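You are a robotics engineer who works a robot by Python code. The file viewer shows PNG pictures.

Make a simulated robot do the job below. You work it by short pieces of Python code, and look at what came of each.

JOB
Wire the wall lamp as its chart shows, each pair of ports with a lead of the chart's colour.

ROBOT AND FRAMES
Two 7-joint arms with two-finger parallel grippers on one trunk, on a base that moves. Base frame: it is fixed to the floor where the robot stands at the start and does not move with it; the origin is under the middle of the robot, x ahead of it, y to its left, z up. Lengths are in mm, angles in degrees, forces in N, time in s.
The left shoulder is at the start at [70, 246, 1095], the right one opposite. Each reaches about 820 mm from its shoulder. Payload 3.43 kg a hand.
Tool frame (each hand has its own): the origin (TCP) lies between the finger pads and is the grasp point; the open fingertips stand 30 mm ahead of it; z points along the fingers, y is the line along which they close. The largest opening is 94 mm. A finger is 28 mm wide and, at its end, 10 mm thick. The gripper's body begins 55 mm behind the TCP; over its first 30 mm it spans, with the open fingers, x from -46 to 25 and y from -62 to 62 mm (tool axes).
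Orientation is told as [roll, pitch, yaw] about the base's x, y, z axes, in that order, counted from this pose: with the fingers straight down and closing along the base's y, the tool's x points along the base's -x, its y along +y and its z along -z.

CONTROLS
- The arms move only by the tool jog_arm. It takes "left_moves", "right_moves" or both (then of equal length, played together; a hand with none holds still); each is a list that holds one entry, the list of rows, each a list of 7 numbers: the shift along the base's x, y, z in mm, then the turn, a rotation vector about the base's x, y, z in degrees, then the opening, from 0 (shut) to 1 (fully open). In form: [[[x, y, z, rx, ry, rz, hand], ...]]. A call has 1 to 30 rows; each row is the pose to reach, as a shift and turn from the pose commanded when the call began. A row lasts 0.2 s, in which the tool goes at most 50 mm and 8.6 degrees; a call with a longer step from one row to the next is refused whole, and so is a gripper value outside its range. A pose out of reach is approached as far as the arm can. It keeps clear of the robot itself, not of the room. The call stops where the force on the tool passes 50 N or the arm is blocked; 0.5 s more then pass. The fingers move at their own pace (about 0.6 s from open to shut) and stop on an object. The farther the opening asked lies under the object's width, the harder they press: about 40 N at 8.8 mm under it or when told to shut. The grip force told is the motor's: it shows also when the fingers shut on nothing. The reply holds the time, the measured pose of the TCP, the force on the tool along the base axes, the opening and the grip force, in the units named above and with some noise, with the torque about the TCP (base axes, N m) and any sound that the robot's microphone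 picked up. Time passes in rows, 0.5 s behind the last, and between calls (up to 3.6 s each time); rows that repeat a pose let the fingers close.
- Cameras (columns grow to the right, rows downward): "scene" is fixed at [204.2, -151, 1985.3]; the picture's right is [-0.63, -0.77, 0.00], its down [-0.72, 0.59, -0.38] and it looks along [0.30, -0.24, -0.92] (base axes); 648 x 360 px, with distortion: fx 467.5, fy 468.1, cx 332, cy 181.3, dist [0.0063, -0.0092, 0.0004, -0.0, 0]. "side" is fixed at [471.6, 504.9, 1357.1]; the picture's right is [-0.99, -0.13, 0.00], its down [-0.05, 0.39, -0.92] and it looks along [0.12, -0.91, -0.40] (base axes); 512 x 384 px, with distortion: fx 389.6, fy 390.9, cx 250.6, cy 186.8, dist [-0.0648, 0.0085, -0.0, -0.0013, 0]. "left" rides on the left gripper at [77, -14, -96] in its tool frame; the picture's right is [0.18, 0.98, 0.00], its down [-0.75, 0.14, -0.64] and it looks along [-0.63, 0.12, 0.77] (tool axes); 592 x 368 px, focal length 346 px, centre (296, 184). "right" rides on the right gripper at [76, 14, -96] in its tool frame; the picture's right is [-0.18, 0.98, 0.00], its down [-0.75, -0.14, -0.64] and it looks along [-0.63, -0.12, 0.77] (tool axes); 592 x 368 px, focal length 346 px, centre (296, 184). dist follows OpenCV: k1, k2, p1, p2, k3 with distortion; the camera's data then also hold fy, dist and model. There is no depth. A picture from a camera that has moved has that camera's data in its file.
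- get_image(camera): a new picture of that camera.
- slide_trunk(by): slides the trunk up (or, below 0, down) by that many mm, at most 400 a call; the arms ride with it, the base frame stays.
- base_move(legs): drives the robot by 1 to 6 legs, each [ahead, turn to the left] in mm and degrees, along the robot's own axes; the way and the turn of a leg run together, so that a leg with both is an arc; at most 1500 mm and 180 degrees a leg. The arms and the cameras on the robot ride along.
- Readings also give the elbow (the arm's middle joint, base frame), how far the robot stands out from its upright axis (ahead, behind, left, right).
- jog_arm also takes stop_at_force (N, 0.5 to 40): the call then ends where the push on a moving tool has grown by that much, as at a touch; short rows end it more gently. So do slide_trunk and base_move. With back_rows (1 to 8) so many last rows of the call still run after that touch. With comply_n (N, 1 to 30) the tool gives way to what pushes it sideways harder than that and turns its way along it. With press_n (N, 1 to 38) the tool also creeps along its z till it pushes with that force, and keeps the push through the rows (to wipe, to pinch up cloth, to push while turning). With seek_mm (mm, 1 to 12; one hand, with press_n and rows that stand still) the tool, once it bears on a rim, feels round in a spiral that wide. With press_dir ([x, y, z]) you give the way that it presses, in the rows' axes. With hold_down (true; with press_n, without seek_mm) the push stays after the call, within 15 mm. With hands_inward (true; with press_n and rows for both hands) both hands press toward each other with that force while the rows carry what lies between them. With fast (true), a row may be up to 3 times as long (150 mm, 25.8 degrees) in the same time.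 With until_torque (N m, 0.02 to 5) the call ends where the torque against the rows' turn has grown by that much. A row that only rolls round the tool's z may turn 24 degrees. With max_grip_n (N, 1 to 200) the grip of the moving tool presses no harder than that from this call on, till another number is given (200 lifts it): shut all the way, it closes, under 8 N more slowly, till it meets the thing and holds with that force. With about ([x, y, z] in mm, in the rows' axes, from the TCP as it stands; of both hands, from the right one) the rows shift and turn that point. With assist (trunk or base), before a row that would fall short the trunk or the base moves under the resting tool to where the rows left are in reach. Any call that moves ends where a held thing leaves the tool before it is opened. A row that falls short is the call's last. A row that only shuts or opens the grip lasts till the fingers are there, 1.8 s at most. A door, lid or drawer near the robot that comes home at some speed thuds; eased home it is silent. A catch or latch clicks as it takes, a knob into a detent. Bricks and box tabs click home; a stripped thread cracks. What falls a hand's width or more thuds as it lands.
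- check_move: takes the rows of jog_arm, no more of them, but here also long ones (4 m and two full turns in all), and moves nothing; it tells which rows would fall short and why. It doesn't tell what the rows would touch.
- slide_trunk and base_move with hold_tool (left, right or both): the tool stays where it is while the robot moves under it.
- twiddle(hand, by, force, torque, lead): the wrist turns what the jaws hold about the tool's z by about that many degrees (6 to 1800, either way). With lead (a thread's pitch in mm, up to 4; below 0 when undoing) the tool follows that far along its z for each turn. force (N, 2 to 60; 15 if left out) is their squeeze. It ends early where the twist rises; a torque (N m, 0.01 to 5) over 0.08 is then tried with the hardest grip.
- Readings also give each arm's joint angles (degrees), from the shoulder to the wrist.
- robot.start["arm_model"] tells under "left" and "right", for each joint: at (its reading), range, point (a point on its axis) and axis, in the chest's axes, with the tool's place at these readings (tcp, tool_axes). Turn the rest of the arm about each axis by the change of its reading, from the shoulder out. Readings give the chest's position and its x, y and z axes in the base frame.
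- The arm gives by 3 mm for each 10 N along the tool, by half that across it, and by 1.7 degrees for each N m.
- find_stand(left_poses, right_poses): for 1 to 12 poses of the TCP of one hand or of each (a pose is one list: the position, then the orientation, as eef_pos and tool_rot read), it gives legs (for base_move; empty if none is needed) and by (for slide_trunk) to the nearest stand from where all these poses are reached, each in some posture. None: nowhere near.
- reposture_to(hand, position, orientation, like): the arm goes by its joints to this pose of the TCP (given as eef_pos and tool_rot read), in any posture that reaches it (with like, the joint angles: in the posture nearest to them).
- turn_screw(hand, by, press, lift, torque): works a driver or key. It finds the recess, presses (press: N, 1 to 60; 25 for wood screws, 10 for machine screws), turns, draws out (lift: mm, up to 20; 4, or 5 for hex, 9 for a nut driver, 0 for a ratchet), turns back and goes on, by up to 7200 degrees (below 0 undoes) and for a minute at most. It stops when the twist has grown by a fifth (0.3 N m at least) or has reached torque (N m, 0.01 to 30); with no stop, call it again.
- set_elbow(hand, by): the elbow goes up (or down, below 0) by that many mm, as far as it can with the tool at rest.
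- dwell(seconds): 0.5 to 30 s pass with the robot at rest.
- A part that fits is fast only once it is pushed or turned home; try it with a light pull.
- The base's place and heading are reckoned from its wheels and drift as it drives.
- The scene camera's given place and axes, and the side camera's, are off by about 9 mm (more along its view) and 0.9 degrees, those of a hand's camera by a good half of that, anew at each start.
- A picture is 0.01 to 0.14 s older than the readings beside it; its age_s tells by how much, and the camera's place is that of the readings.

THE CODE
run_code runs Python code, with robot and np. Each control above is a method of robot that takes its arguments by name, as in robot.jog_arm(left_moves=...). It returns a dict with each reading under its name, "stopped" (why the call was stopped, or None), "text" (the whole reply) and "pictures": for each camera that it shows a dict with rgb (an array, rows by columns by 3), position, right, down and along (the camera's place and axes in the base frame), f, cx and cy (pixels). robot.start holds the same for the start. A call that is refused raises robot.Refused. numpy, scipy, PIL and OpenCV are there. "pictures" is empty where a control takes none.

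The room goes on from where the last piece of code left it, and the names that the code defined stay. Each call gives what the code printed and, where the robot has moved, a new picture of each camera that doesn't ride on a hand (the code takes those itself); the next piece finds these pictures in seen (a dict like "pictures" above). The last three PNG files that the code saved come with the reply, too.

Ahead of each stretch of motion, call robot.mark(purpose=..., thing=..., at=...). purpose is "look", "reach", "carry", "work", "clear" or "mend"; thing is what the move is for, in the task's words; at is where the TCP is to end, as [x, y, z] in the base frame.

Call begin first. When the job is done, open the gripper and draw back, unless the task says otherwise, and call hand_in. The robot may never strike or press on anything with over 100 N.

Request:
begin()

```text
The code runs in /workdir/runs/start0.
clock: 0.0
left_eef_pos: [482.0, -61.9, 1180.6]
left_tool_rot: [0.1, 0.0, 0.0]
left_contact_force: [1.0, -0.5, 0.6]
left_ft_torque: [-0.01, -0.01, 0.0]
left_opening: 94.0
left_finger_force: 0.1
left_joint angles: [149.3, -14.8, 40.7, 53.5, 28.6, -115.1, 79.5]
left_elbow: [228.8, 151.5, 1319.9]
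right_eef_pos: [78.3, -613.8, 1104.9]
right_tool_rot: [0.0, 0.0, 0.0]
right_contact_force: [0.7, -0.5, 1.3]
right_ft_torque: [0.02, 0.01, 0.04]
right_opening: 93.8
right_finger_force: 0.1
right_joint angles: [152.0, 5.8, -104.1, 107.7, 56.3, -90.7, -86.8]
right_elbow: [198.0, -302.9, 1350.6]
trunk travel left (down, up): [-675.0, 165.0]
robot x, y, heading: [0.4, 1.3, -0.0]
stands out: [534.0, 272.0, 313.0, 675.0]
chest position: [-0.4, -1.4, 1094.9]
chest axes: [[1.0, 0.0, -0.0001], [0.0, 1.0, 0.0002], [0.0001, -0.0002, 1.0]]
at 0 s; pictures: scene, side
```

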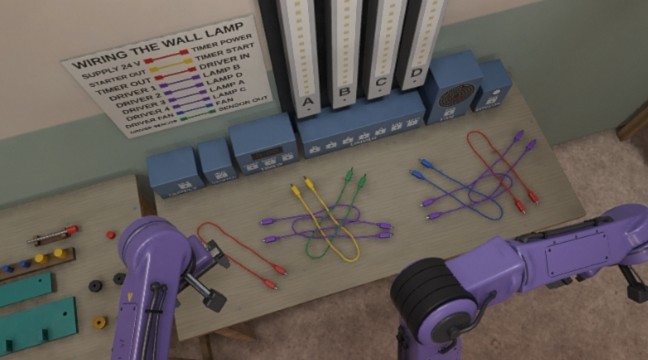

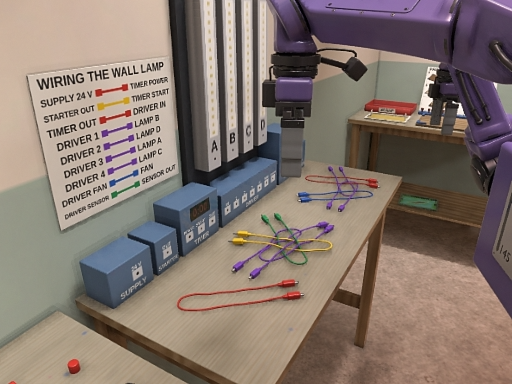

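```python
from PIL import Image
import cv2, json
def save(p, name, s=2, crop=None):
    im = Image.fromarray(p['rgb'].astype(np.uint8)) if isinstance(p,dict) else Image.fromarray(p)
    if crop: im = im.crop(crop)
    im = im.resize((int(im.width*s), int(im.height*s)), Image.LANCZOS)
    im.save(name)
print(robot.start.keys())
print(robot.start['arm_model'])
for k,v in robot.start['pictures'].items():
    print(k, {a:b for a,b in v.items() if a!='rgb'})
L = robot.get_image(camera='left'); R = robot.get_image(camera='right')
print(L.keys()); print(L['text'])
save(robot.start['pictures']['scene'],'scene.png',2.5)
save(robot.start['pictures']['side'],'side.png',3)
save(L['pictures']['left'],'left.png',2)
```

```text
dict_keys(['stopped', 'text', 'clock', 'left_eef_pos', 'left_tool_rot', 'left_contact_force', 'left_ft_torque', 'left_opening', 'left_finger_force', 'left_joint angles', 'left_elbow', 'right_eef_pos', 'right_tool_rot', 'right_contact_force', 'right_ft_torque', 'right_opening', 'right_finger_force', 'right_joint angles', 'right_elbow', 'trunk travel left (down, up)', 'robot x, y, heading', 'stands out', 'chest position', 'chest axes', 'pictures', 'arm_model'])
{'left': {'at': [149.26, -14.8, 40.69, 53.47, 28.56, -115.1, 79.5], 'range': [[-66.0, 170.0], [-23.0, 147.0], [-147.0, 147.0], [2.0, 144.0], [-164.0, 164.0], [-164.0, 164.0], [-172.0, 172.0]], 'point': [[69.9, 177.3, 0.0], [69.9, 246.5, 0.0], [112.8, 224.4, 72.2], [229.8, 153.9, 224.9], [311.7, 88.5, 261.4], [482.2, -61.3, 277.0], [482.2, -61.3, 222.0]], 'axis': [[0.0, -1.0, 0.0002], [-0.8596, 0.0001, 0.511], [-0.4941, 0.2553, -0.8311], [0.6593, 0.7331, -0.1668], [-0.7495, 0.6585, -0.0684], [-0.8516, -0.1578, 0.4999], [-0.0004, 0.0003, 1.0]], 'slides': [False, False, False, False, False, False, False], 'tcp':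 [482.3, -61.3, 87.0], 'tool_axes': [[-1.0, -0.0001, -0.0004], [-0.0001, 1.0, -0.0003], [0.0004, -0.0003, -1.0]]}, 'right': {'at': [152.04, 5.78, -104.1, 107.66, 56.27, -90.74, -86.85], 'range': [[-66.0, 170.0], [-23.0, 147.0], [-147.0, 147.0], [2.0, 144.0], [-164.0, 164.0], [-164.0, 164.0], [-172.0, 172.0]], 'point': [[69.9, -176.8, 0.1], [69.9, -246.0, 0.1], [110.4, -254.8, 76.5], [197.2, -303.8, 255.4], [166.3, -410.4, 254.8], [77.5, -612.6, 200.3], [77.5, -612.7, 145.3]], 'axis': [[0.0, -1.0, 0.0002], [0.8833, -0.0001, -0.4688], [0.4664, -0.1006, 0.8788], [0.8452, -0.2424, -0.4763], [-0.3902, -0.8889, -0.2399], [-0.8646, -0.0481, -0.5001], [0.0, -0.0006, -1.0]], 'slides': [False, False, False, False, False, False, False], 'tcp': [77.5, -612.7, 10.3], 'tool_axes': [[-1.0, -0.0002, 0.0], [-0.0002, 1.0, -0.0006], [0.0, -0.0006, -1.0]]}}
scene {'position': array([ 204.2, -151. , 1985.3]), 'right': array([-0.6331, -0.7741,  0.    ]), 'down': array([-0.7156,  0.5852, -0.3814]), 'along': array([ 0.2952, -0.2414, -0.9244]), 'f': 467.5, 'cx': 332.0, 'cy': 181.3, 'fy': 468.1, 'dist': array([ 0.0063, -0.0092,  0.0004, -0.    ,  0.    ]), 'model': 'radial', 'age_s': 0.038}
right {'position': array([ 5.0000e-01, -5.9730e+02,  1.2005e+03]), 'right': array([ 1.832e-01,  9.830e-01, -2.000e-04]), 'down': array([ 0.7534, -0.1403,  0.6424]), 'along': array([ 0.6315, -0.1178, -0.7664]), 'f': 345.7, 'cx': 296.0, 'cy': 184.0, 'age_s': 0.027}
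left {'position': array([ 405.9,  -75.7, 1276.6]), 'right': array([-0.1847,  0.9828, -0.0015]), 'down': array([0.7539, 0.1428, 0.6412]), 'along': array([ 0.6304,  0.1173, -0.7673]), 'f': 345.7, 'cx': 296.0, 'cy': 184.0, 'age_s': 0.026}
side {'position': array([ 471.6,  504.9, 1357.1]), 'right': array([-0.9909, -0.1344,  0.    ]), 'down': array([-0.0534,  0.3939, -0.9176]), 'along': array([ 0.1234, -0.9093, -0.3975]), 'f': 389.6, 'cx': 250.6, 'cy': 186.8, 'fy': 390.9, 'dist': array([-0.0648,  0.0085, -0.    , -0.0013,  0.    ]), 'model': 'radial', 'age_s': 0.027}
dict_keys(['stopped', 'text', 'taken', 'pictures'])
taken
at 0 s; pictures: scene.png, side.png, left.png
```

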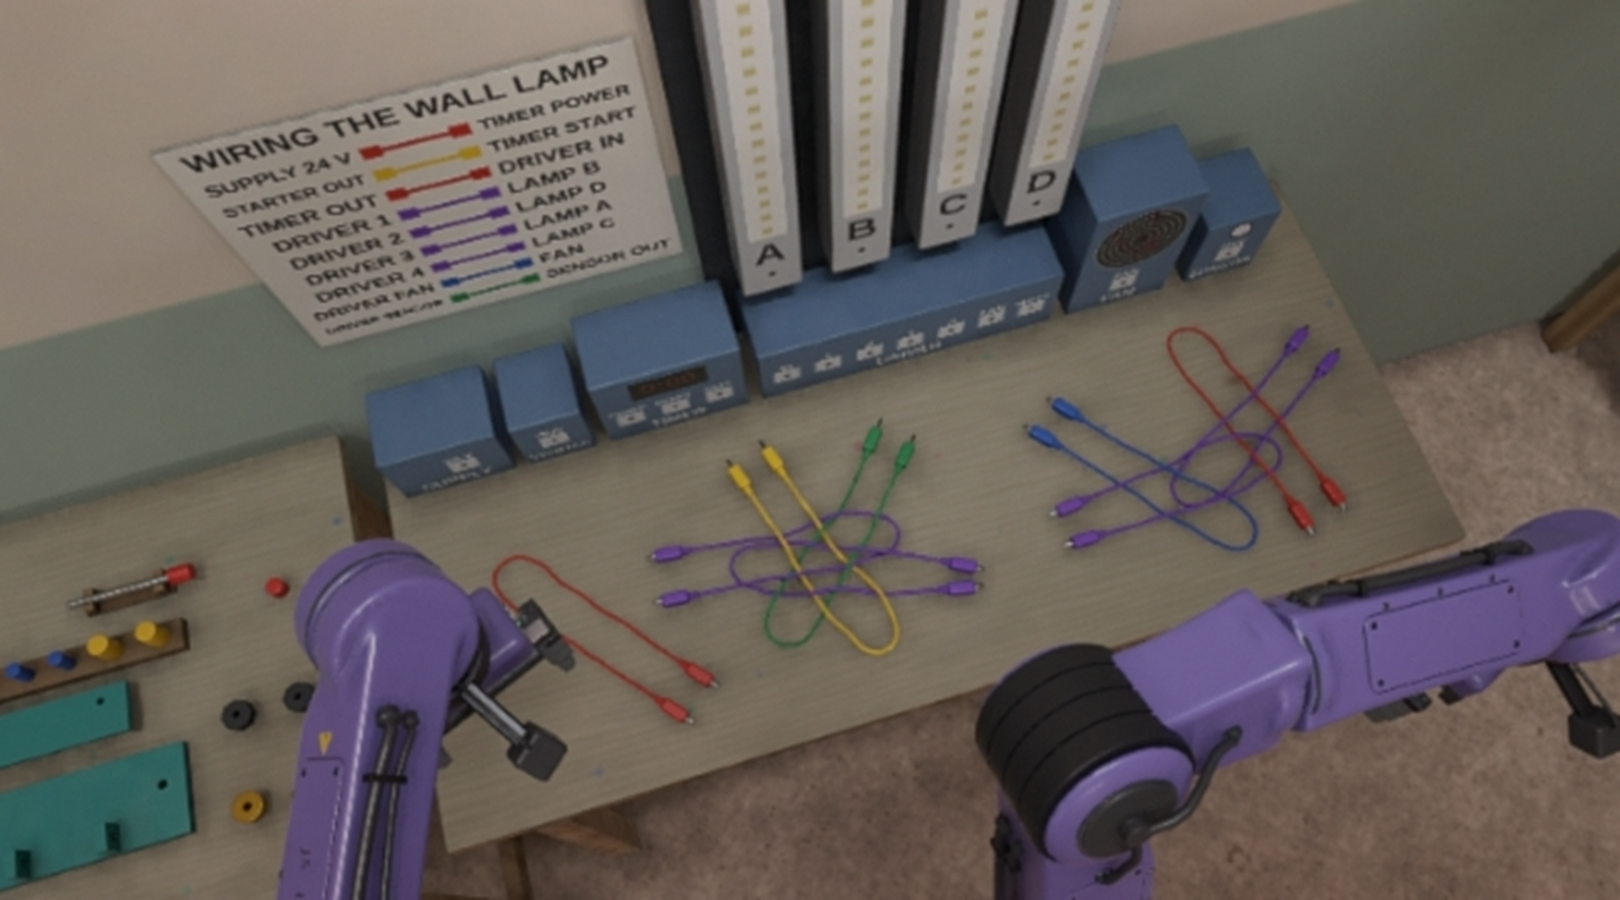

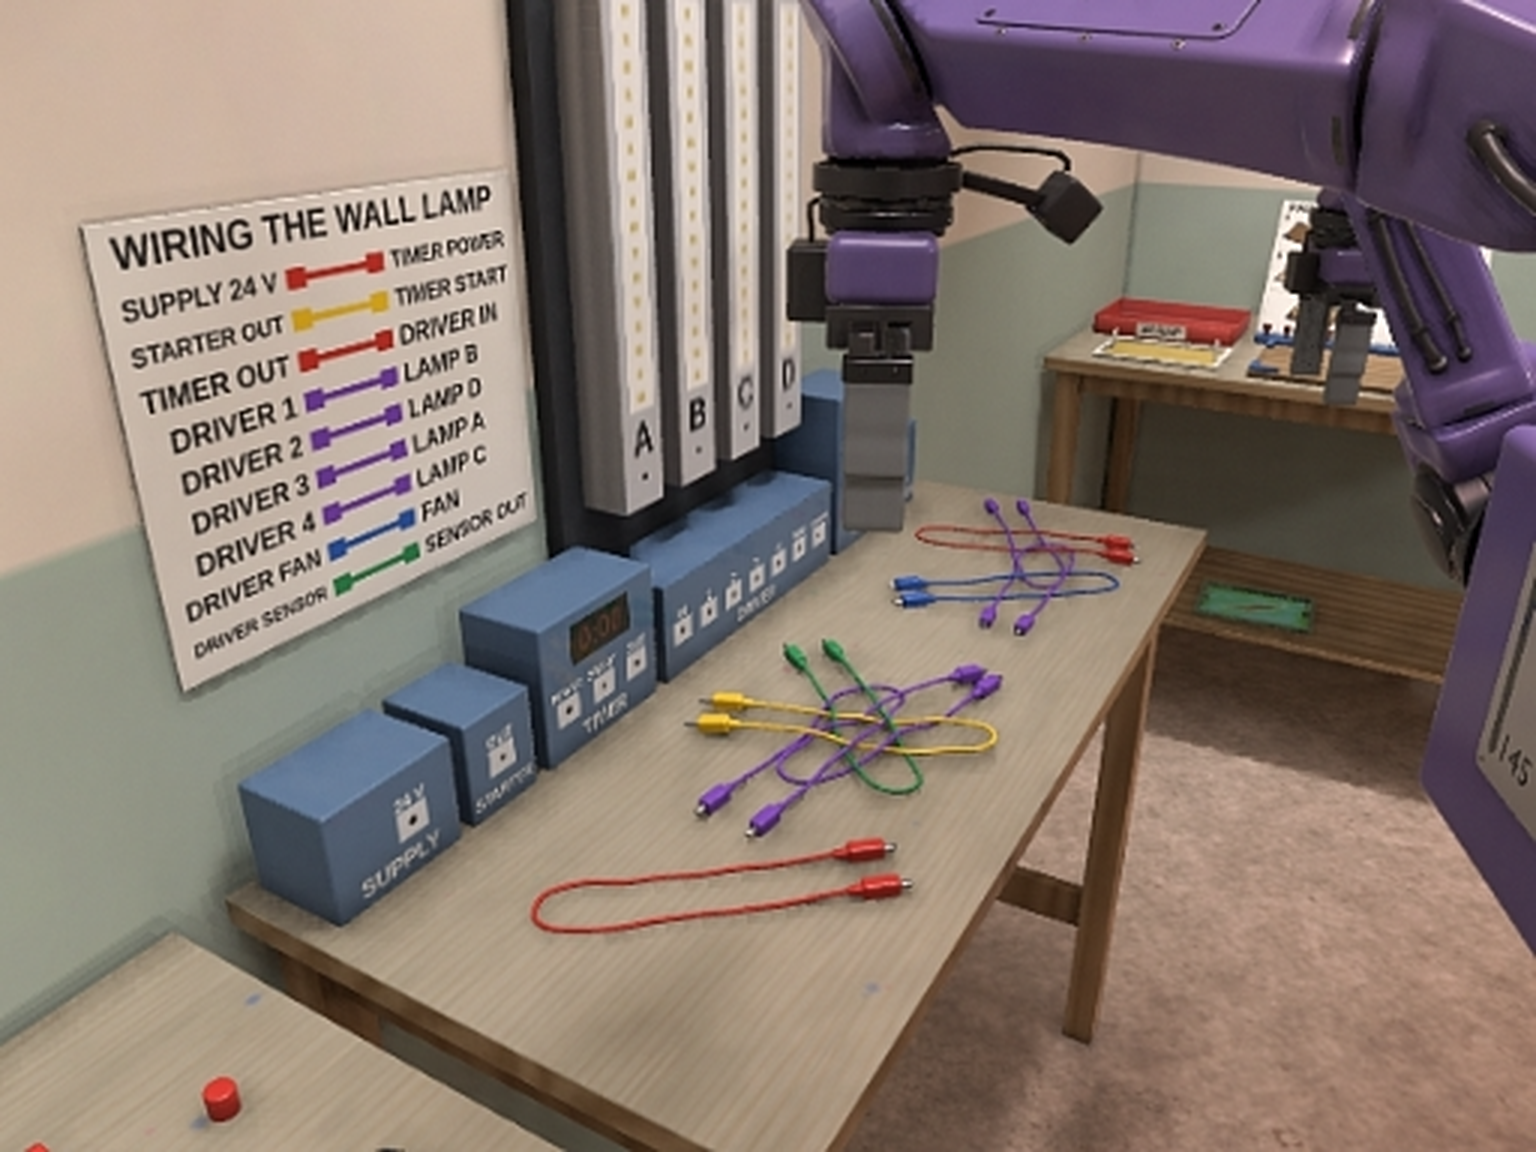

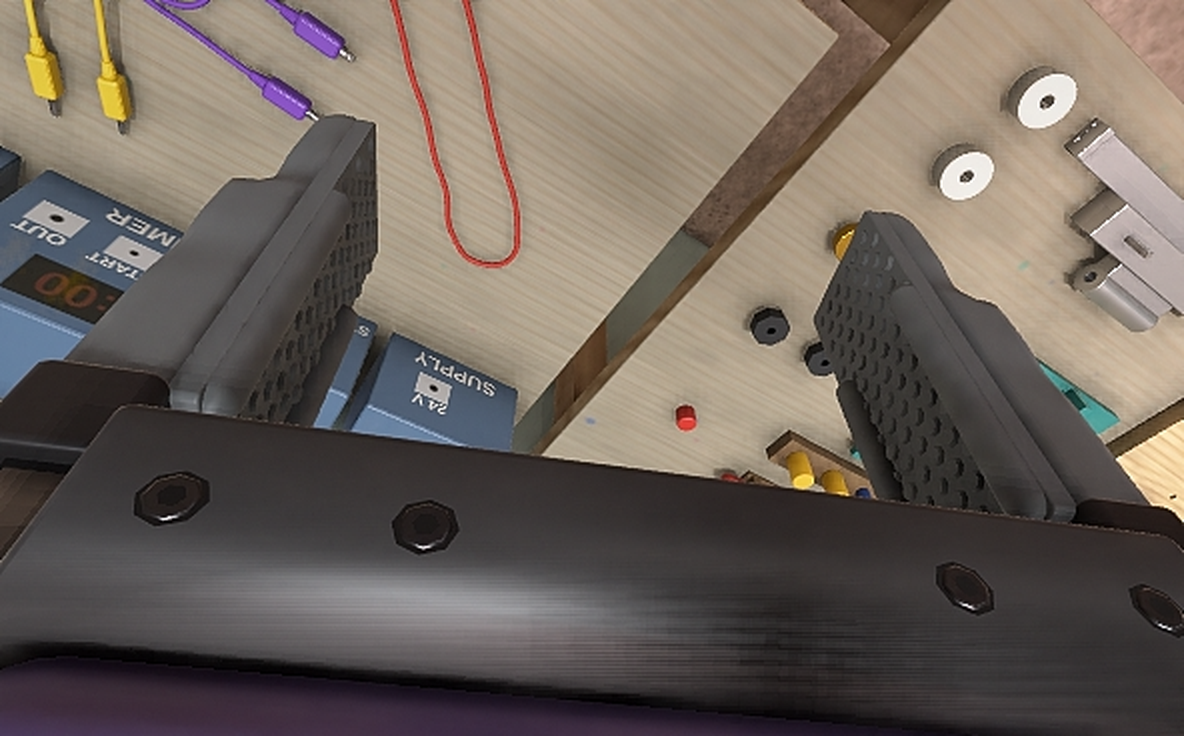

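```python
save(R['pictures']['right'],'right.png',2)
# average several pictures to lower noise
def avg(cam,n=8):
    ps=[robot.get_image(camera=cam)['pictures'][cam] for _ in range(n)]
    p=dict(ps[-1]); p['rgb']=np.mean([q['rgb'].astype(float) for q in ps],0).clip(0,255).astype(np.uint8)
    return p
SC=avg('scene'); SD=avg('side'); L0=avg('left',4); R0=avg('right',4)
save(SC,'scene.png',5,crop=(130,40,530,220))
save(SD,'side.png',5,crop=(60,110,400,330))
```

```text
at 0 s; pictures: right.png, scene.png, side.png
```

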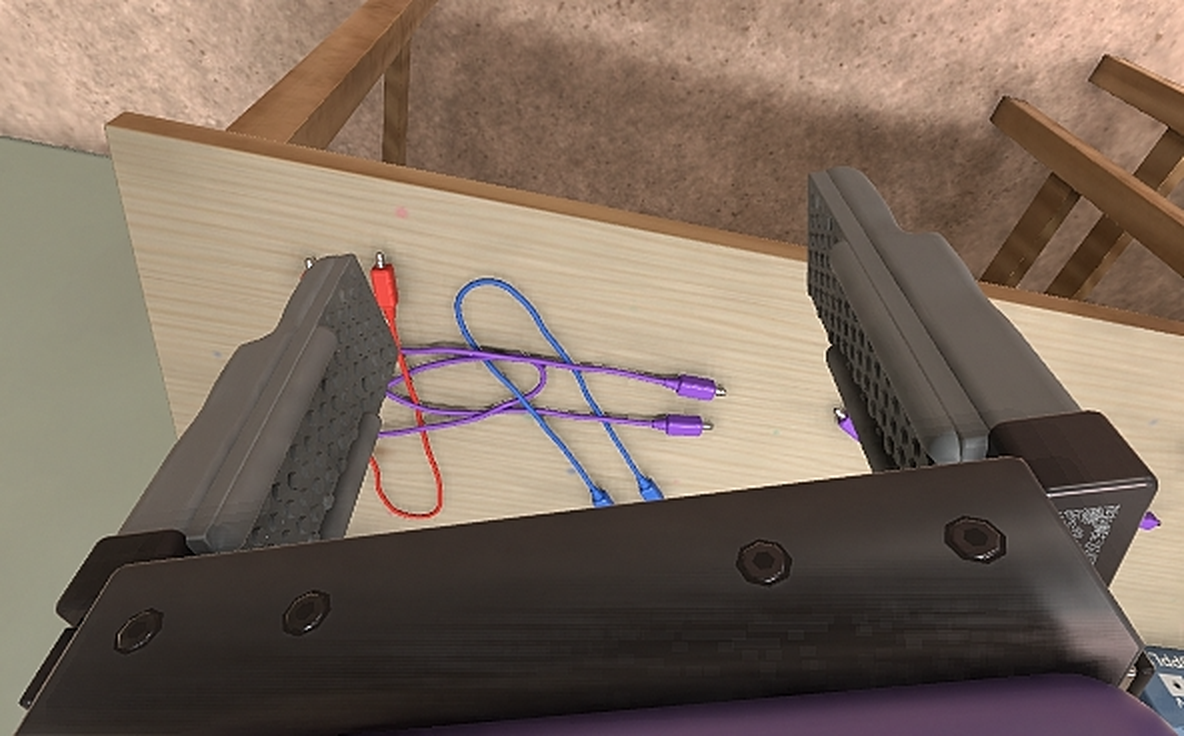

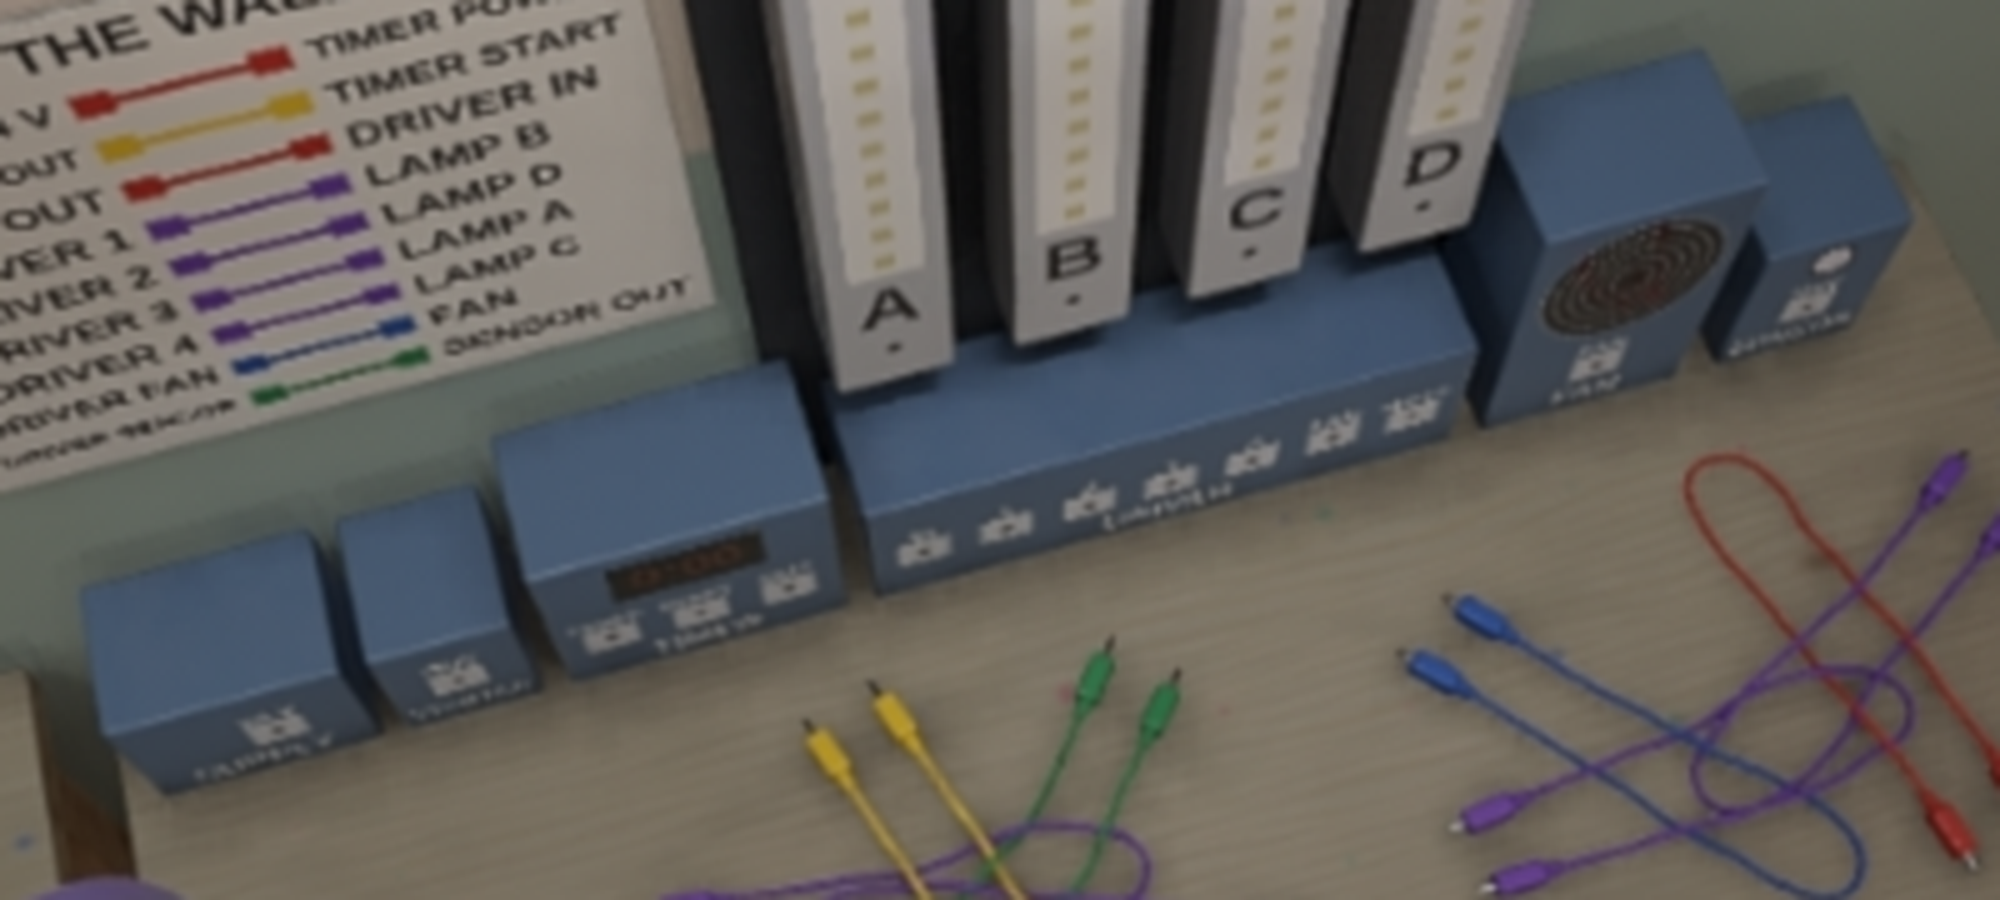

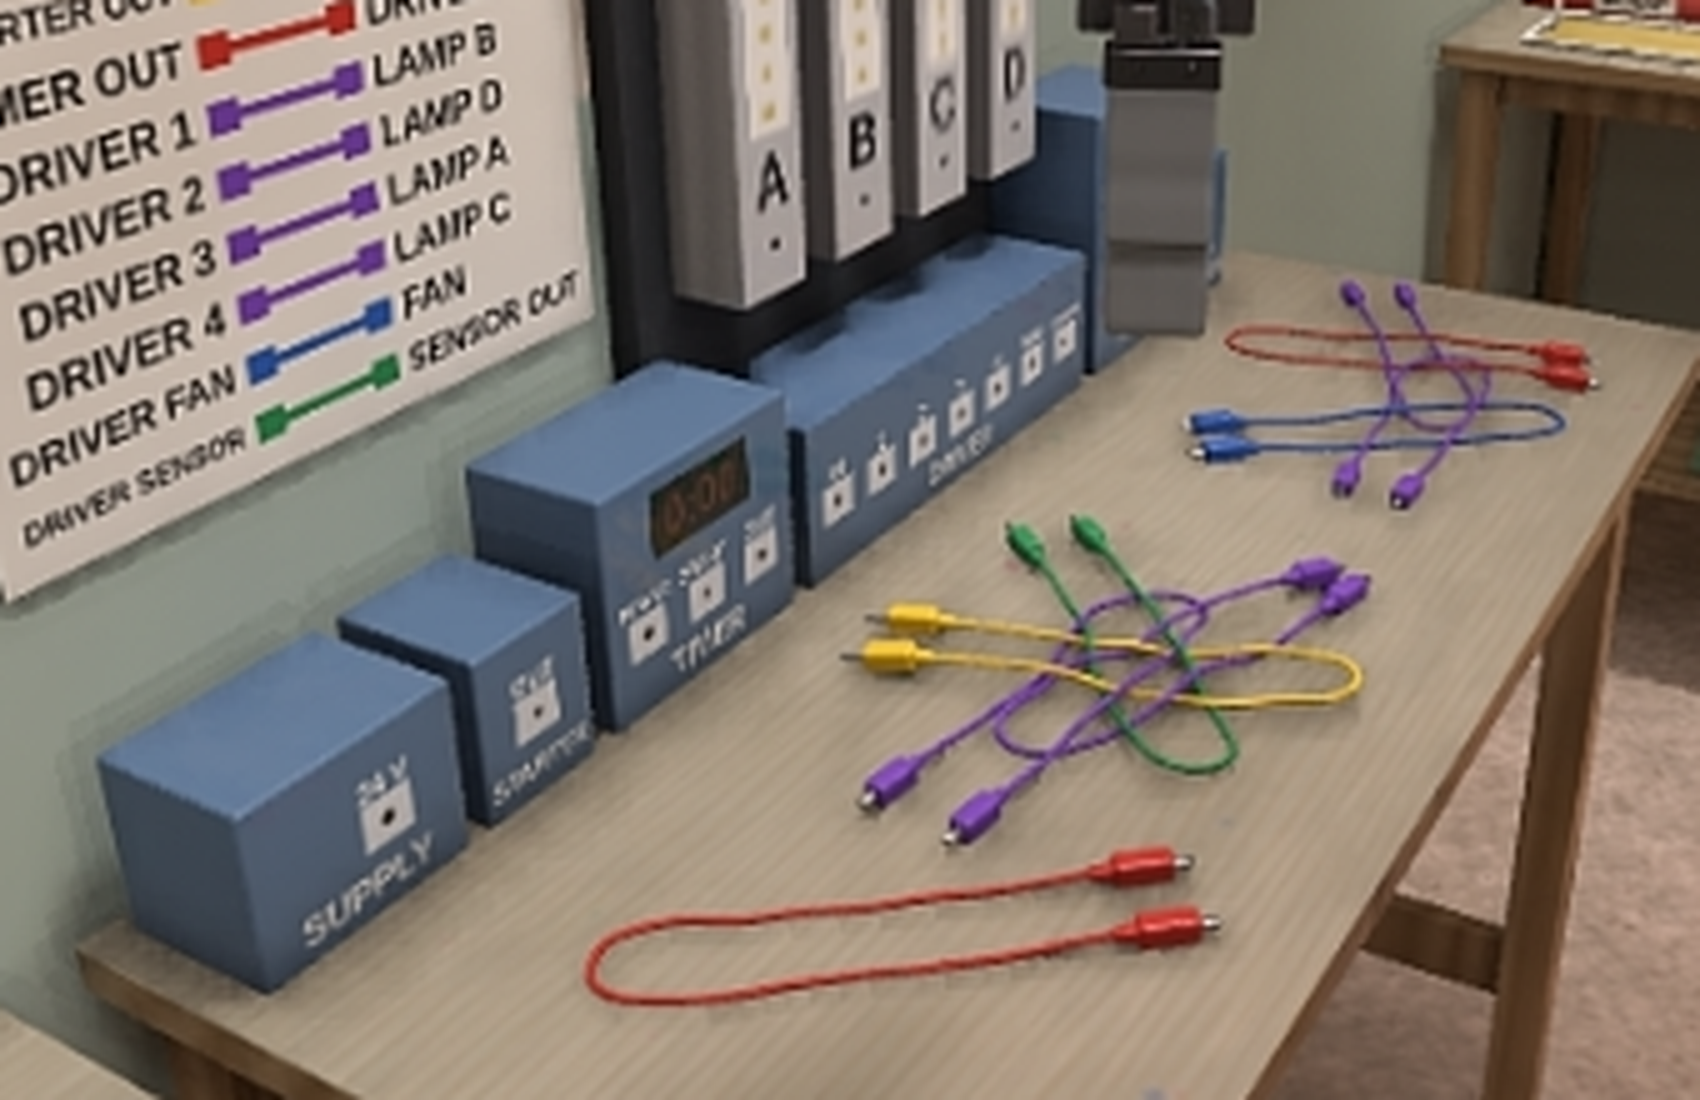

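```python
from scipy.spatial.transform import Rotation as Rot
from scipy.optimize import least_squares
np.set_printoptions(precision=2, suppress=True, linewidth=160)
def camK(p):
    K=np.array([[p['f'],0,p['cx']],[0,p.get('fy',p['f']),p['cy']],[0,0,1.]])
    return K, np.array(p.get('dist',np.zeros(5)),float)
def camR(p): return np.array([p['right'],p['down'],p['along']],float)
def ray(p,uv):
    K,d=camK(p)
    n=cv2.undistortPoints(np.array(uv,float).reshape(1,1,2),K,d).ravel()
    v=camR(p).T@np.array([n[0],n[1],1]); return v/np.linalg.norm(v)
def proj(p,X):
    K,d=camK(p); X=np.atleast_2d(X).astype(float)
    Xc=(X-p['position'])@camR(p).T
    uv,_=cv2.projectPoints(Xc,np.zeros(3),np.zeros(3),K,d); return uv.reshape(-1,2).squeeze()
def tri(obs):
    A=np.zeros((3,3));b=np.zeros(3)
    for p,uv in obs:
        d=ray(p,uv);M=np.eye(3)-np.outer(d,d);A+=M;b+=M@p['position']
    X=np.linalg.solve(A,b)
    return X,[np.round(proj(p,X)-uv,1).tolist() for p,uv in obs]
def onz(p,uv,z):
    d=ray(p,uv); return p['position']+d*(z-p['position'][2])/d[2]
def onplane(p,uv,P,n):
    d=ray(p,uv); return p['position']+d*np.dot(P-p['position'],n)/np.dot(d,n)
sc=lambda X,Y:(130+X/5,40+Y/5); sd=lambda X,Y:(60+X/5,110+Y/5)
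pts={'supply':(sc(275,728),sd(388,817)),'starter':(sc(455,678),sd(538,711)),'tpower':(sc(612,635),sd(649,634)),'tstart':(sc(702,610),sd(707,593)),'tout':(sc(789,585),sd(761,554)),
'din':(sc(924,550),sd(837,499)),'d1':(sc(1006,527),sd(882,469)),'d2':(sc(1089,503),sd(923,439)),'d3':(sc(1171,480),sd(962,411)),'d4':(sc(1252,457),sd(998,385)),'dfan':(sc(1333,436),sd(1032,360)),'dsens':(sc(1413,413),sd(1065,338)),
'A':(sc(895,348),sd(775,243)),'B':(sc(1074,300),sd(865,199)),'C':(sc(1249,252),sd(944,161)),'D':(sc(1423,207),sd(1015,126)),
'supBL':(sc(168,795),sd(265,995)),'supTL':(sc(106,735),sd(238,818)),'supTLb':(sc(82,591),sd(100,762)),'timTL':(sc(530,583),sd(597,504)),'drvTL':(sc(868,514),sd(805,430)),'drvBL':(sc(882,595),sd(810,587)),
'y1':(sc(828,752),sd(888,657)),'y2':(sc(895,714),sd(912,619)),'g1':(sc(1094,679),sd(1025,543)),'g2':(sc(1160,711),sd(1089,533)),'b1':(sc(1432,671),sd(1220,449)),'b2':(sc(1478,616),sd(1213,420)),
'p5':(sc(1490,811),sd(1346,475)),'p6':(sc(1522,876),sd(1407,490)),'r3':(sc(1950,828),sd(1568,378))}
T0={}
for k,(a,b) in pts.items():
    X,e=tri([(SC,a),(SD,b)]); T0[k]=X; print(k,X,e)
```

```text
supply [ 800.31 -141.91  857.67] [[-0.9, -0.9], [1.3, 0.6]]
starter [ 763.8  -230.34  858.01] [[-0.7, -0.8], [1.0, 0.5]]
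tpower [ 732.87 -308.84  855.72] [[-0.6, -0.8], [0.9, 0.4]]
tstart [ 714.81 -354.58  854.85] [[-0.6, -0.8], [0.9, 0.4]]
tout [ 696.61 -399.24  855.34] [[-0.5, -0.7], [0.8, 0.3]]
din [ 667.61 -468.04  855.75] [[-0.6, -0.8], [0.9, 0.4]]
d1 [ 649.65 -510.93  855.52] [[-0.5, -0.6], [0.6, 0.3]]
d2 [ 632.07 -554.88  855.78] [[-0.4, -0.5], [0.5, 0.2]]
d3 [ 614.12 -598.29  856.21] [[-0.3, -0.5], [0.5, 0.2]]
d4 [ 596.56 -641.74  856.32] [[-0.3, -0.4], [0.4, 0.2]]
dfan [ 578.39 -684.63  856.85] [[-0.4, -0.5], [0.5, 0.2]]
dsens [ 560.65 -728.64  856.13] [[-0.2, -0.3], [0.3, 0.1]]
A [ 702.01 -483.83 1002.13] [[-0.7, -0.8], [0.8, 0.4]]
B [ 667.45 -568.78 1001.7 ] [[-0.5, -0.7], [0.6, 0.3]]
C [ 633.3  -653.87 1000.91] [[-0.3, -0.4], [0.4, 0.2]]
D [ 597.84 -738.61 1000.96] [[-0.3, -0.4], [0.3, 0.1]]
supBL [830.18 -76.11 812.11] [[-1.5, -1.5], [2.4, 1.0]]
supTL [828.   -74.72 901.93] [[-1.2, -1.1], [1.8, 0.8]]
supTLb [ 905.66 -106.19  899.05] [[-1.0, -0.8], [1.5, 0.6]]
timTL [ 743.62 -281.91  940.39] [[-1.1, -1.2], [1.5, 0.7]]
drvTL [ 679.74 -443.37  909.51] [[-0.6, -0.8], [0.8, 0.4]]
drvBL [ 679.65 -445.55  810.18] [[-0.7, -0.9], [1.0, 0.4]]
y1 [ 621.26 -363.9   818.39] [[-0.6, -0.9], [1.0, 0.4]]
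y2 [ 615.4  -405.33  818.03] [[-0.5, -0.7], [0.8, 0.3]]
g1 [ 563.34 -501.97  817.32] [[-0.5, -0.7], [0.7, 0.3]]
g2 [ 526.51 -517.28  818.35] [[-0.6, -0.9], [0.9, 0.3]]
b1 [ 450.85 -647.76  816.78] [[-0.5, -0.8], [0.7, 0.3]]
b2 [ 457.15 -688.56  819.02] [[-0.3, -0.4], [0.4, 0.1]]
p5 [ 371.85 -615.24  819.08] [[-0.5, -0.8], [0.7, 0.3]]
p6 [ 334.95 -603.99  816.72] [[-0.4, -0.7], [0.6, 0.2]]
r3 [ 209.34 -796.62  818.13] [[-0.1, -0.1], [0.1, 0.0]]
at 0 s; pictures: none, as the robot has not moved
```

```python
save(R0,'right.png',8,crop=(170,115,380,270))
save(SD,'side.png',12,crop=(222,205,342,285))
save(L0,'left.png',8,crop=(0,0,200,150))
```

```text
at 0 s; pictures: right.png, side.png, left.png
```

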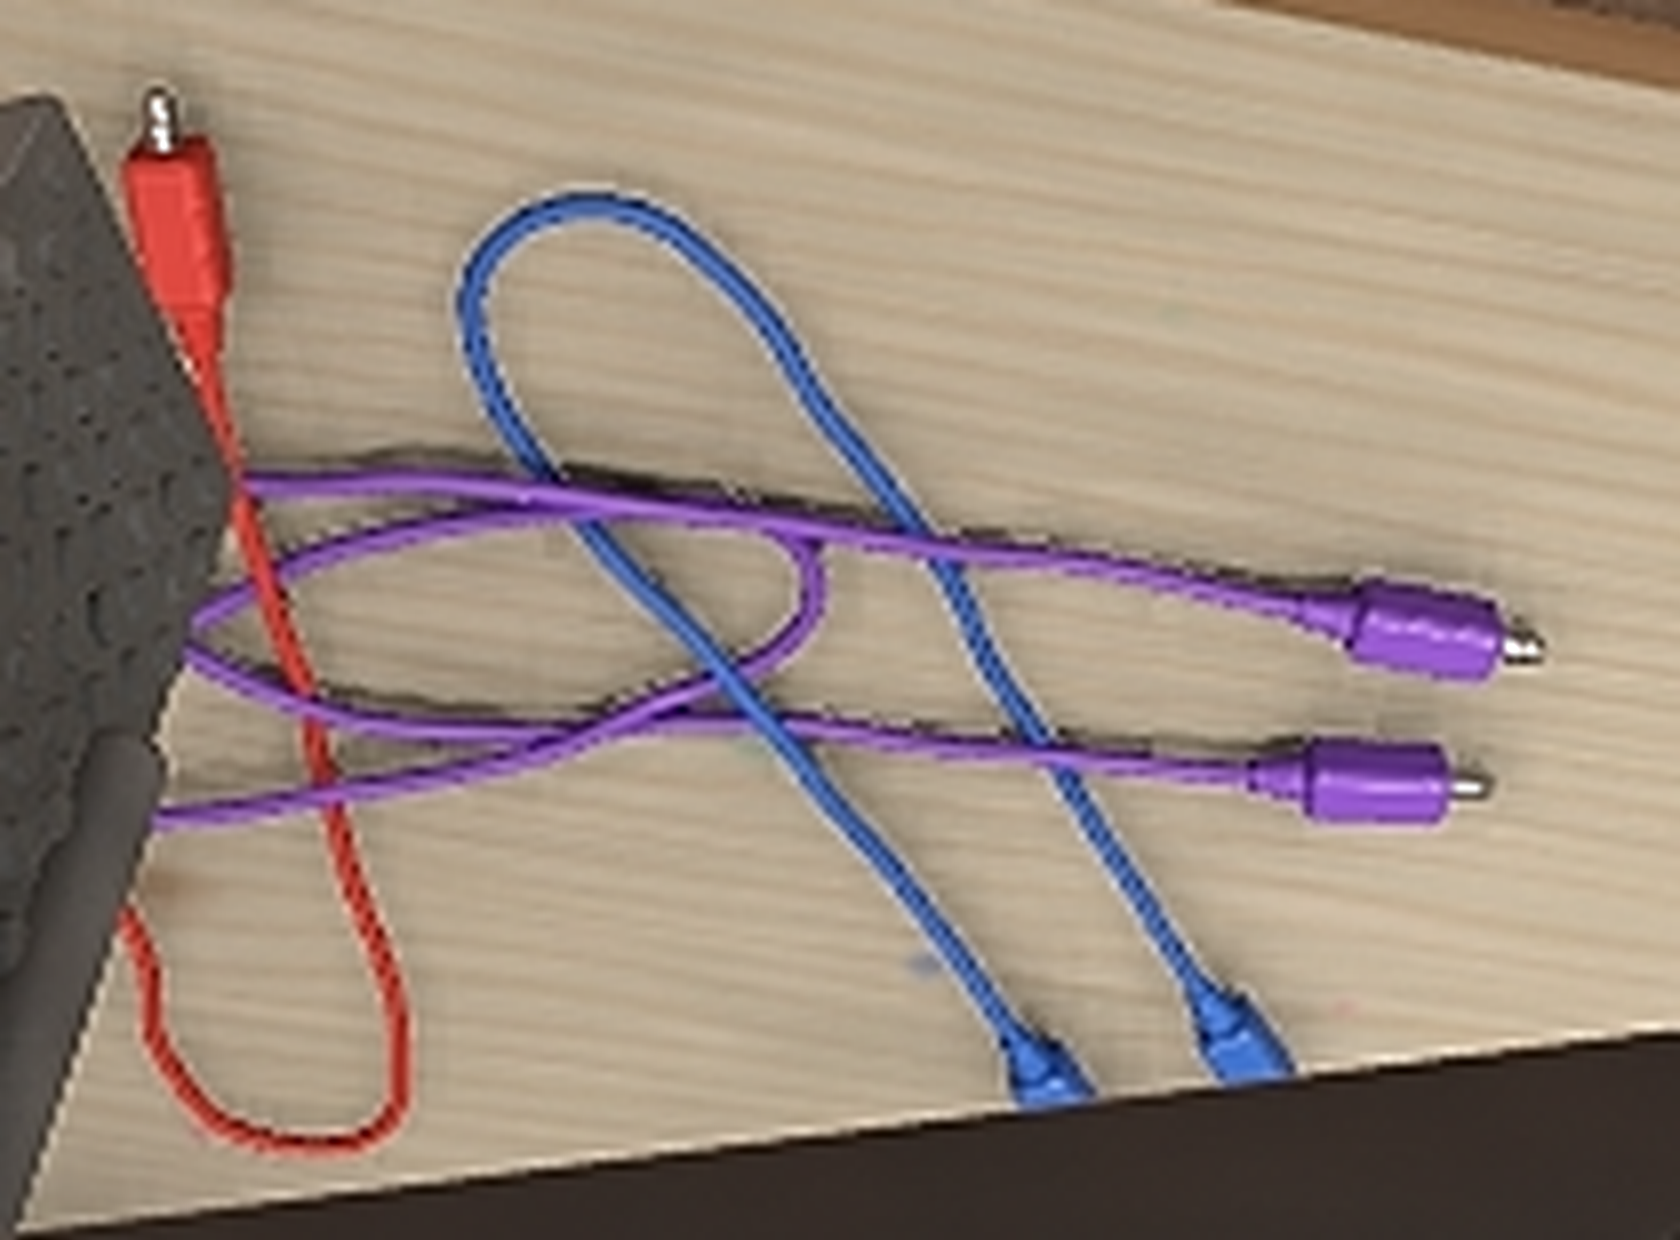

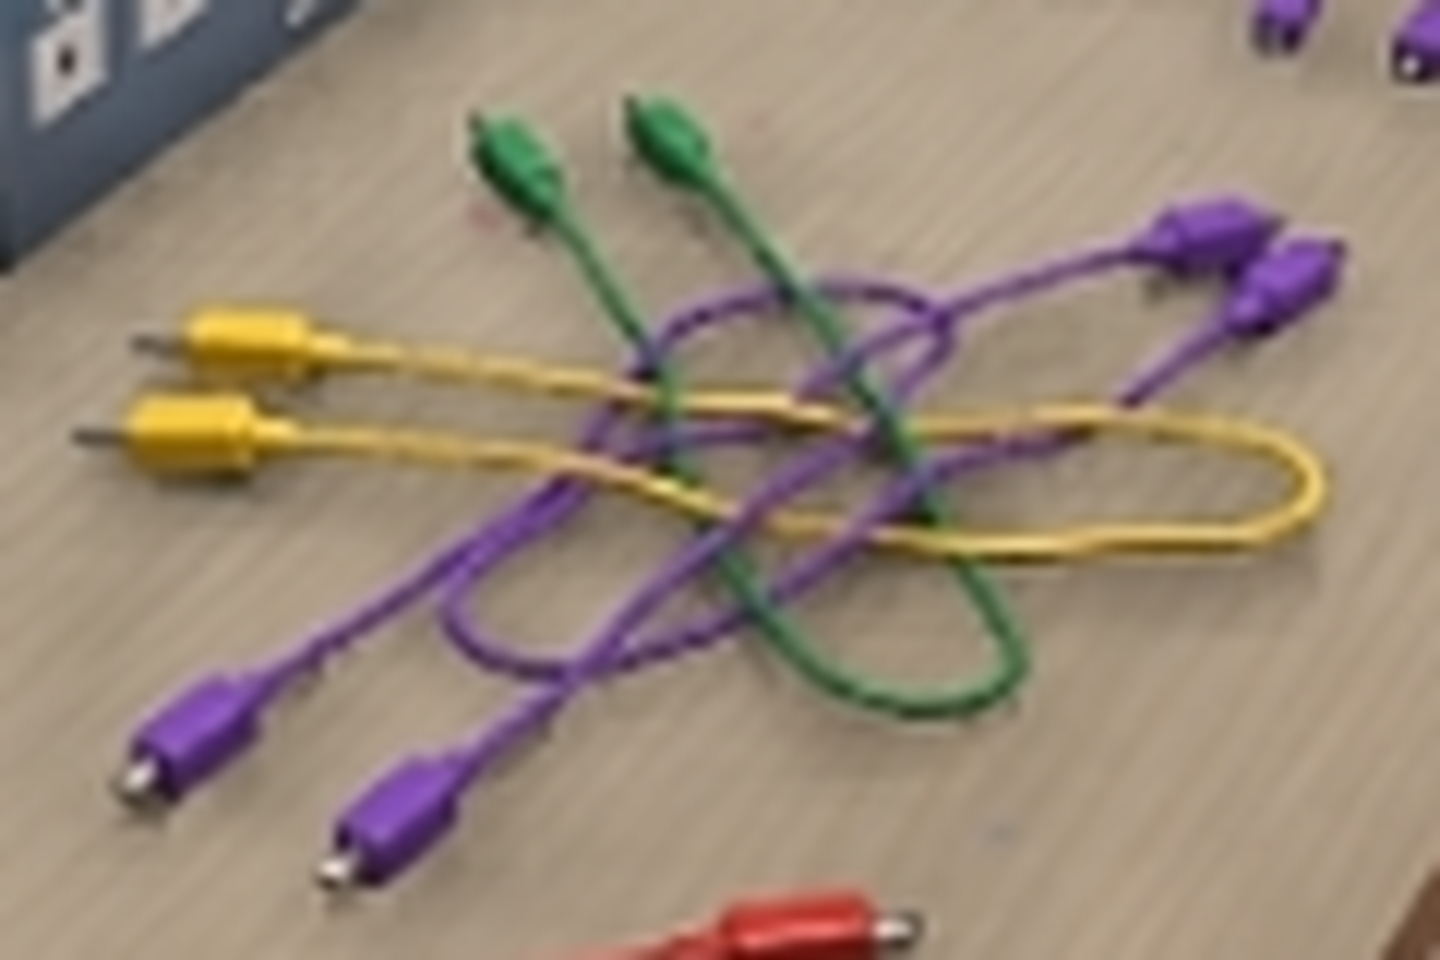

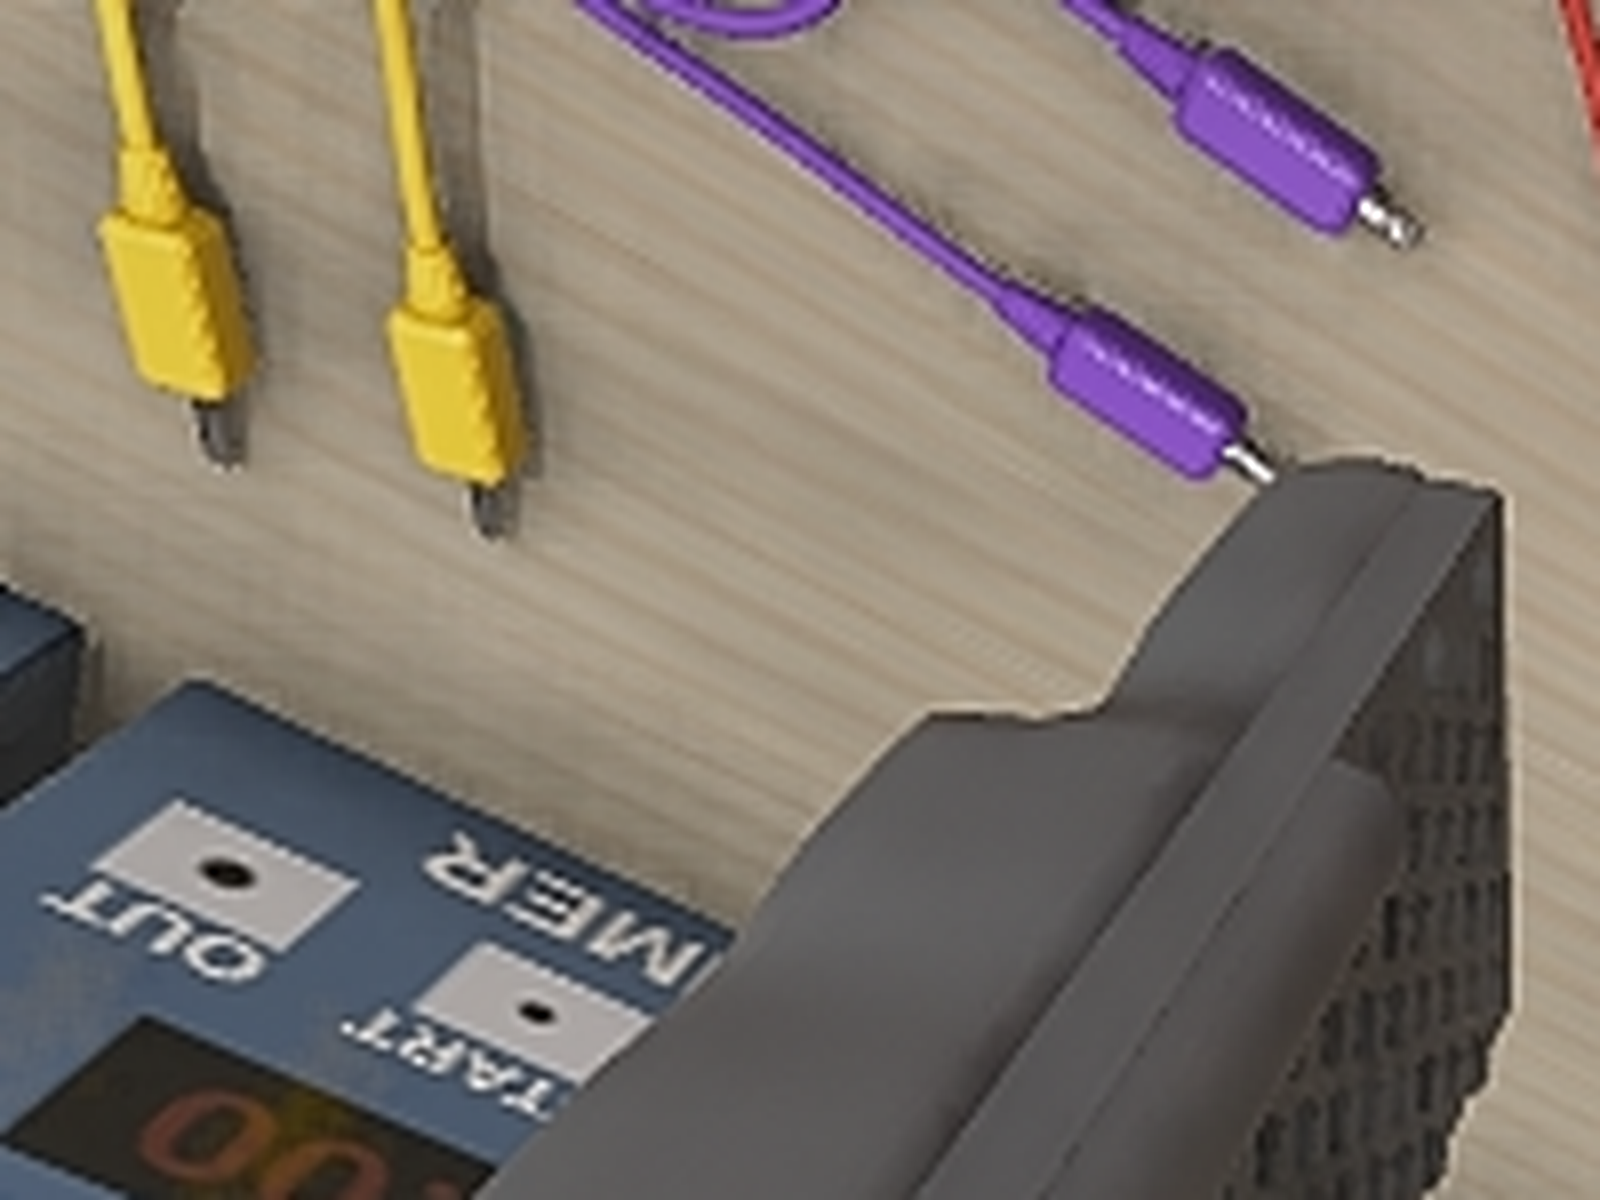

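```python
from PIL import ImageDraw
P=np.array([T0[k] for k in ['supply','starter','tpower','tstart','tout','din','d1','d2','d3','d4','dfan','dsens']])
u,s,vt=np.linalg.svd(P[:,:2]-P[:,:2].mean(0)); e=vt[0]*np.sign(vt[0][1])
YAW=np.degrees(np.arctan2(-e[0],e[1])); print('yaw',YAW)
def Rz(a): return Rot.from_euler('z',a,degrees=True).as_matrix()
# bench frame: X into the wall, Y to the left, origin under driver port 2 face
BR=Rz(YAW); BO=np.array([*T0['d2'][:2],0])
toB=lambda X:(np.array(X)-BO)@BR
frB=lambda X:np.array(X)@BR.T+BO
for k,X in T0.items(): print(k,toB(X))
print('fan',toB(onplane(SC,sc(1596,362),BO,BR[:,0])),'sensor',toB(onplane(SC,sc(1808,302),BO,BR[:,0])))
print('robot',toB([0,0,0]))
def topview(p,name,z=815,xr=(-480,120),yr=(-520,620),s=1.6,fr=None,grid=100):
    fr=fr or frB
    ys=np.arange(yr[1],yr[0],-1/s); xs=np.arange(xr[1],xr[0],-1/s)
    Y,X=np.meshgrid(ys,xs); W=fr(np.stack([X,Y,np.full_like(X,z)],-1).reshape(-1,3))
    Xc=(W-p['position'])@camR(p).T; K,d=camK(p)
    x=Xc[:,0]/Xc[:,2];y=Xc[:,1]/Xc[:,2];r2=x*x+y*y;f=1+d[0]*r2+d[1]*r2*r2
    xd=x*f+2*d[2]*x*y+d[3]*(r2+2*x*x); yd=y*f+d[2]*(r2+2*y*y)+2*d[3]*x*y
    u=(K[0,0]*xd+K[0,2]-.5); v=(K[1,1]*yd+K[1,2]-.5); u[Xc[:,2]<=0]=-99
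    im=cv2.remap(p['rgb'],u.reshape(X.shape).astype(np.float32),v.reshape(X.shape).astype(np.float32),cv2.INTER_CUBIC)
    I=Image.fromarray(im); D=ImageDraw.Draw(I,'RGBA')
    for y in range(int(np.ceil(yr[0]/grid)*grid),int(yr[1]),grid):
        D.line([((yr[1]-y)*s,0),((yr[1]-y)*s,I.height)],fill=(255,255,255,60)); D.text(((yr[1]-y)*s+2,2),str(y),fill=(255,255,0))
    for x in range(int(np.ceil(xr[0]/grid)*grid),int(xr[1]),grid):
        D.line([(0,(xr[1]-x)*s),(I.width,(xr[1]-x)*s)],fill=(255,255,255,60)); D.text((2,(xr[1]-x)*s+2),str(x),fill=(255,255,0))
    if name: I.save(name)
    return I
topview(SC,'top.png'); topview(SD,'top2.png')
```

```text
yaw -22.243320161560092
supply [ -0.6  445.93 857.67]
starter [ -0.92 350.26 858.01]
tpower [  0.17 265.89 855.72]
tstart [  0.77 216.72 854.85]
tout [  0.83 168.49 855.34]
din [  0.03  93.83 855.75]
d1 [ -0.37  47.33 855.52]
d2 [  0.     0.   855.78]
d3 [ -0.18 -46.97 856.21]
d4 [  0.02 -93.84 856.32]
dfan [  -0.57 -140.41  856.85]
dsens [  -0.33 -187.86  856.13]
A [  37.84   92.24 1002.13]
B [  38.01    0.53 1001.7 ]
C [  38.61  -91.16 1000.91]
D [  37.87 -183.01 1000.96]
supBL [  2.14 518.14 812.11]
supTL [ -0.4  518.6  901.93]
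supTLb [ 83.39 518.87 899.05]
timTL [ -0.08 294.89 940.39]
drvTL [  1.91 121.26 909.51]
drvBL [  2.65 119.21 810.18]
y1 [-82.3  172.68 818.39]
y2 [-72.04 132.11 818.03]
g1 [-83.64  22.96 817.32]
g2 [-111.93   -5.15  818.35]
b1 [-132.58 -154.57  816.78]
b2 [-111.3  -189.94  819.02]
p5 [-218.   -154.36  819.08]
p6 [-256.42 -157.92  816.72]
r3 [-299.76 -383.77  818.13]
fan [  -0.   -297.81  853.97] sensor [  -0.   -425.6   856.24]
robot [-795.08  274.33    0.  ]
at 0 s; pictures: top.png, top2.png
```

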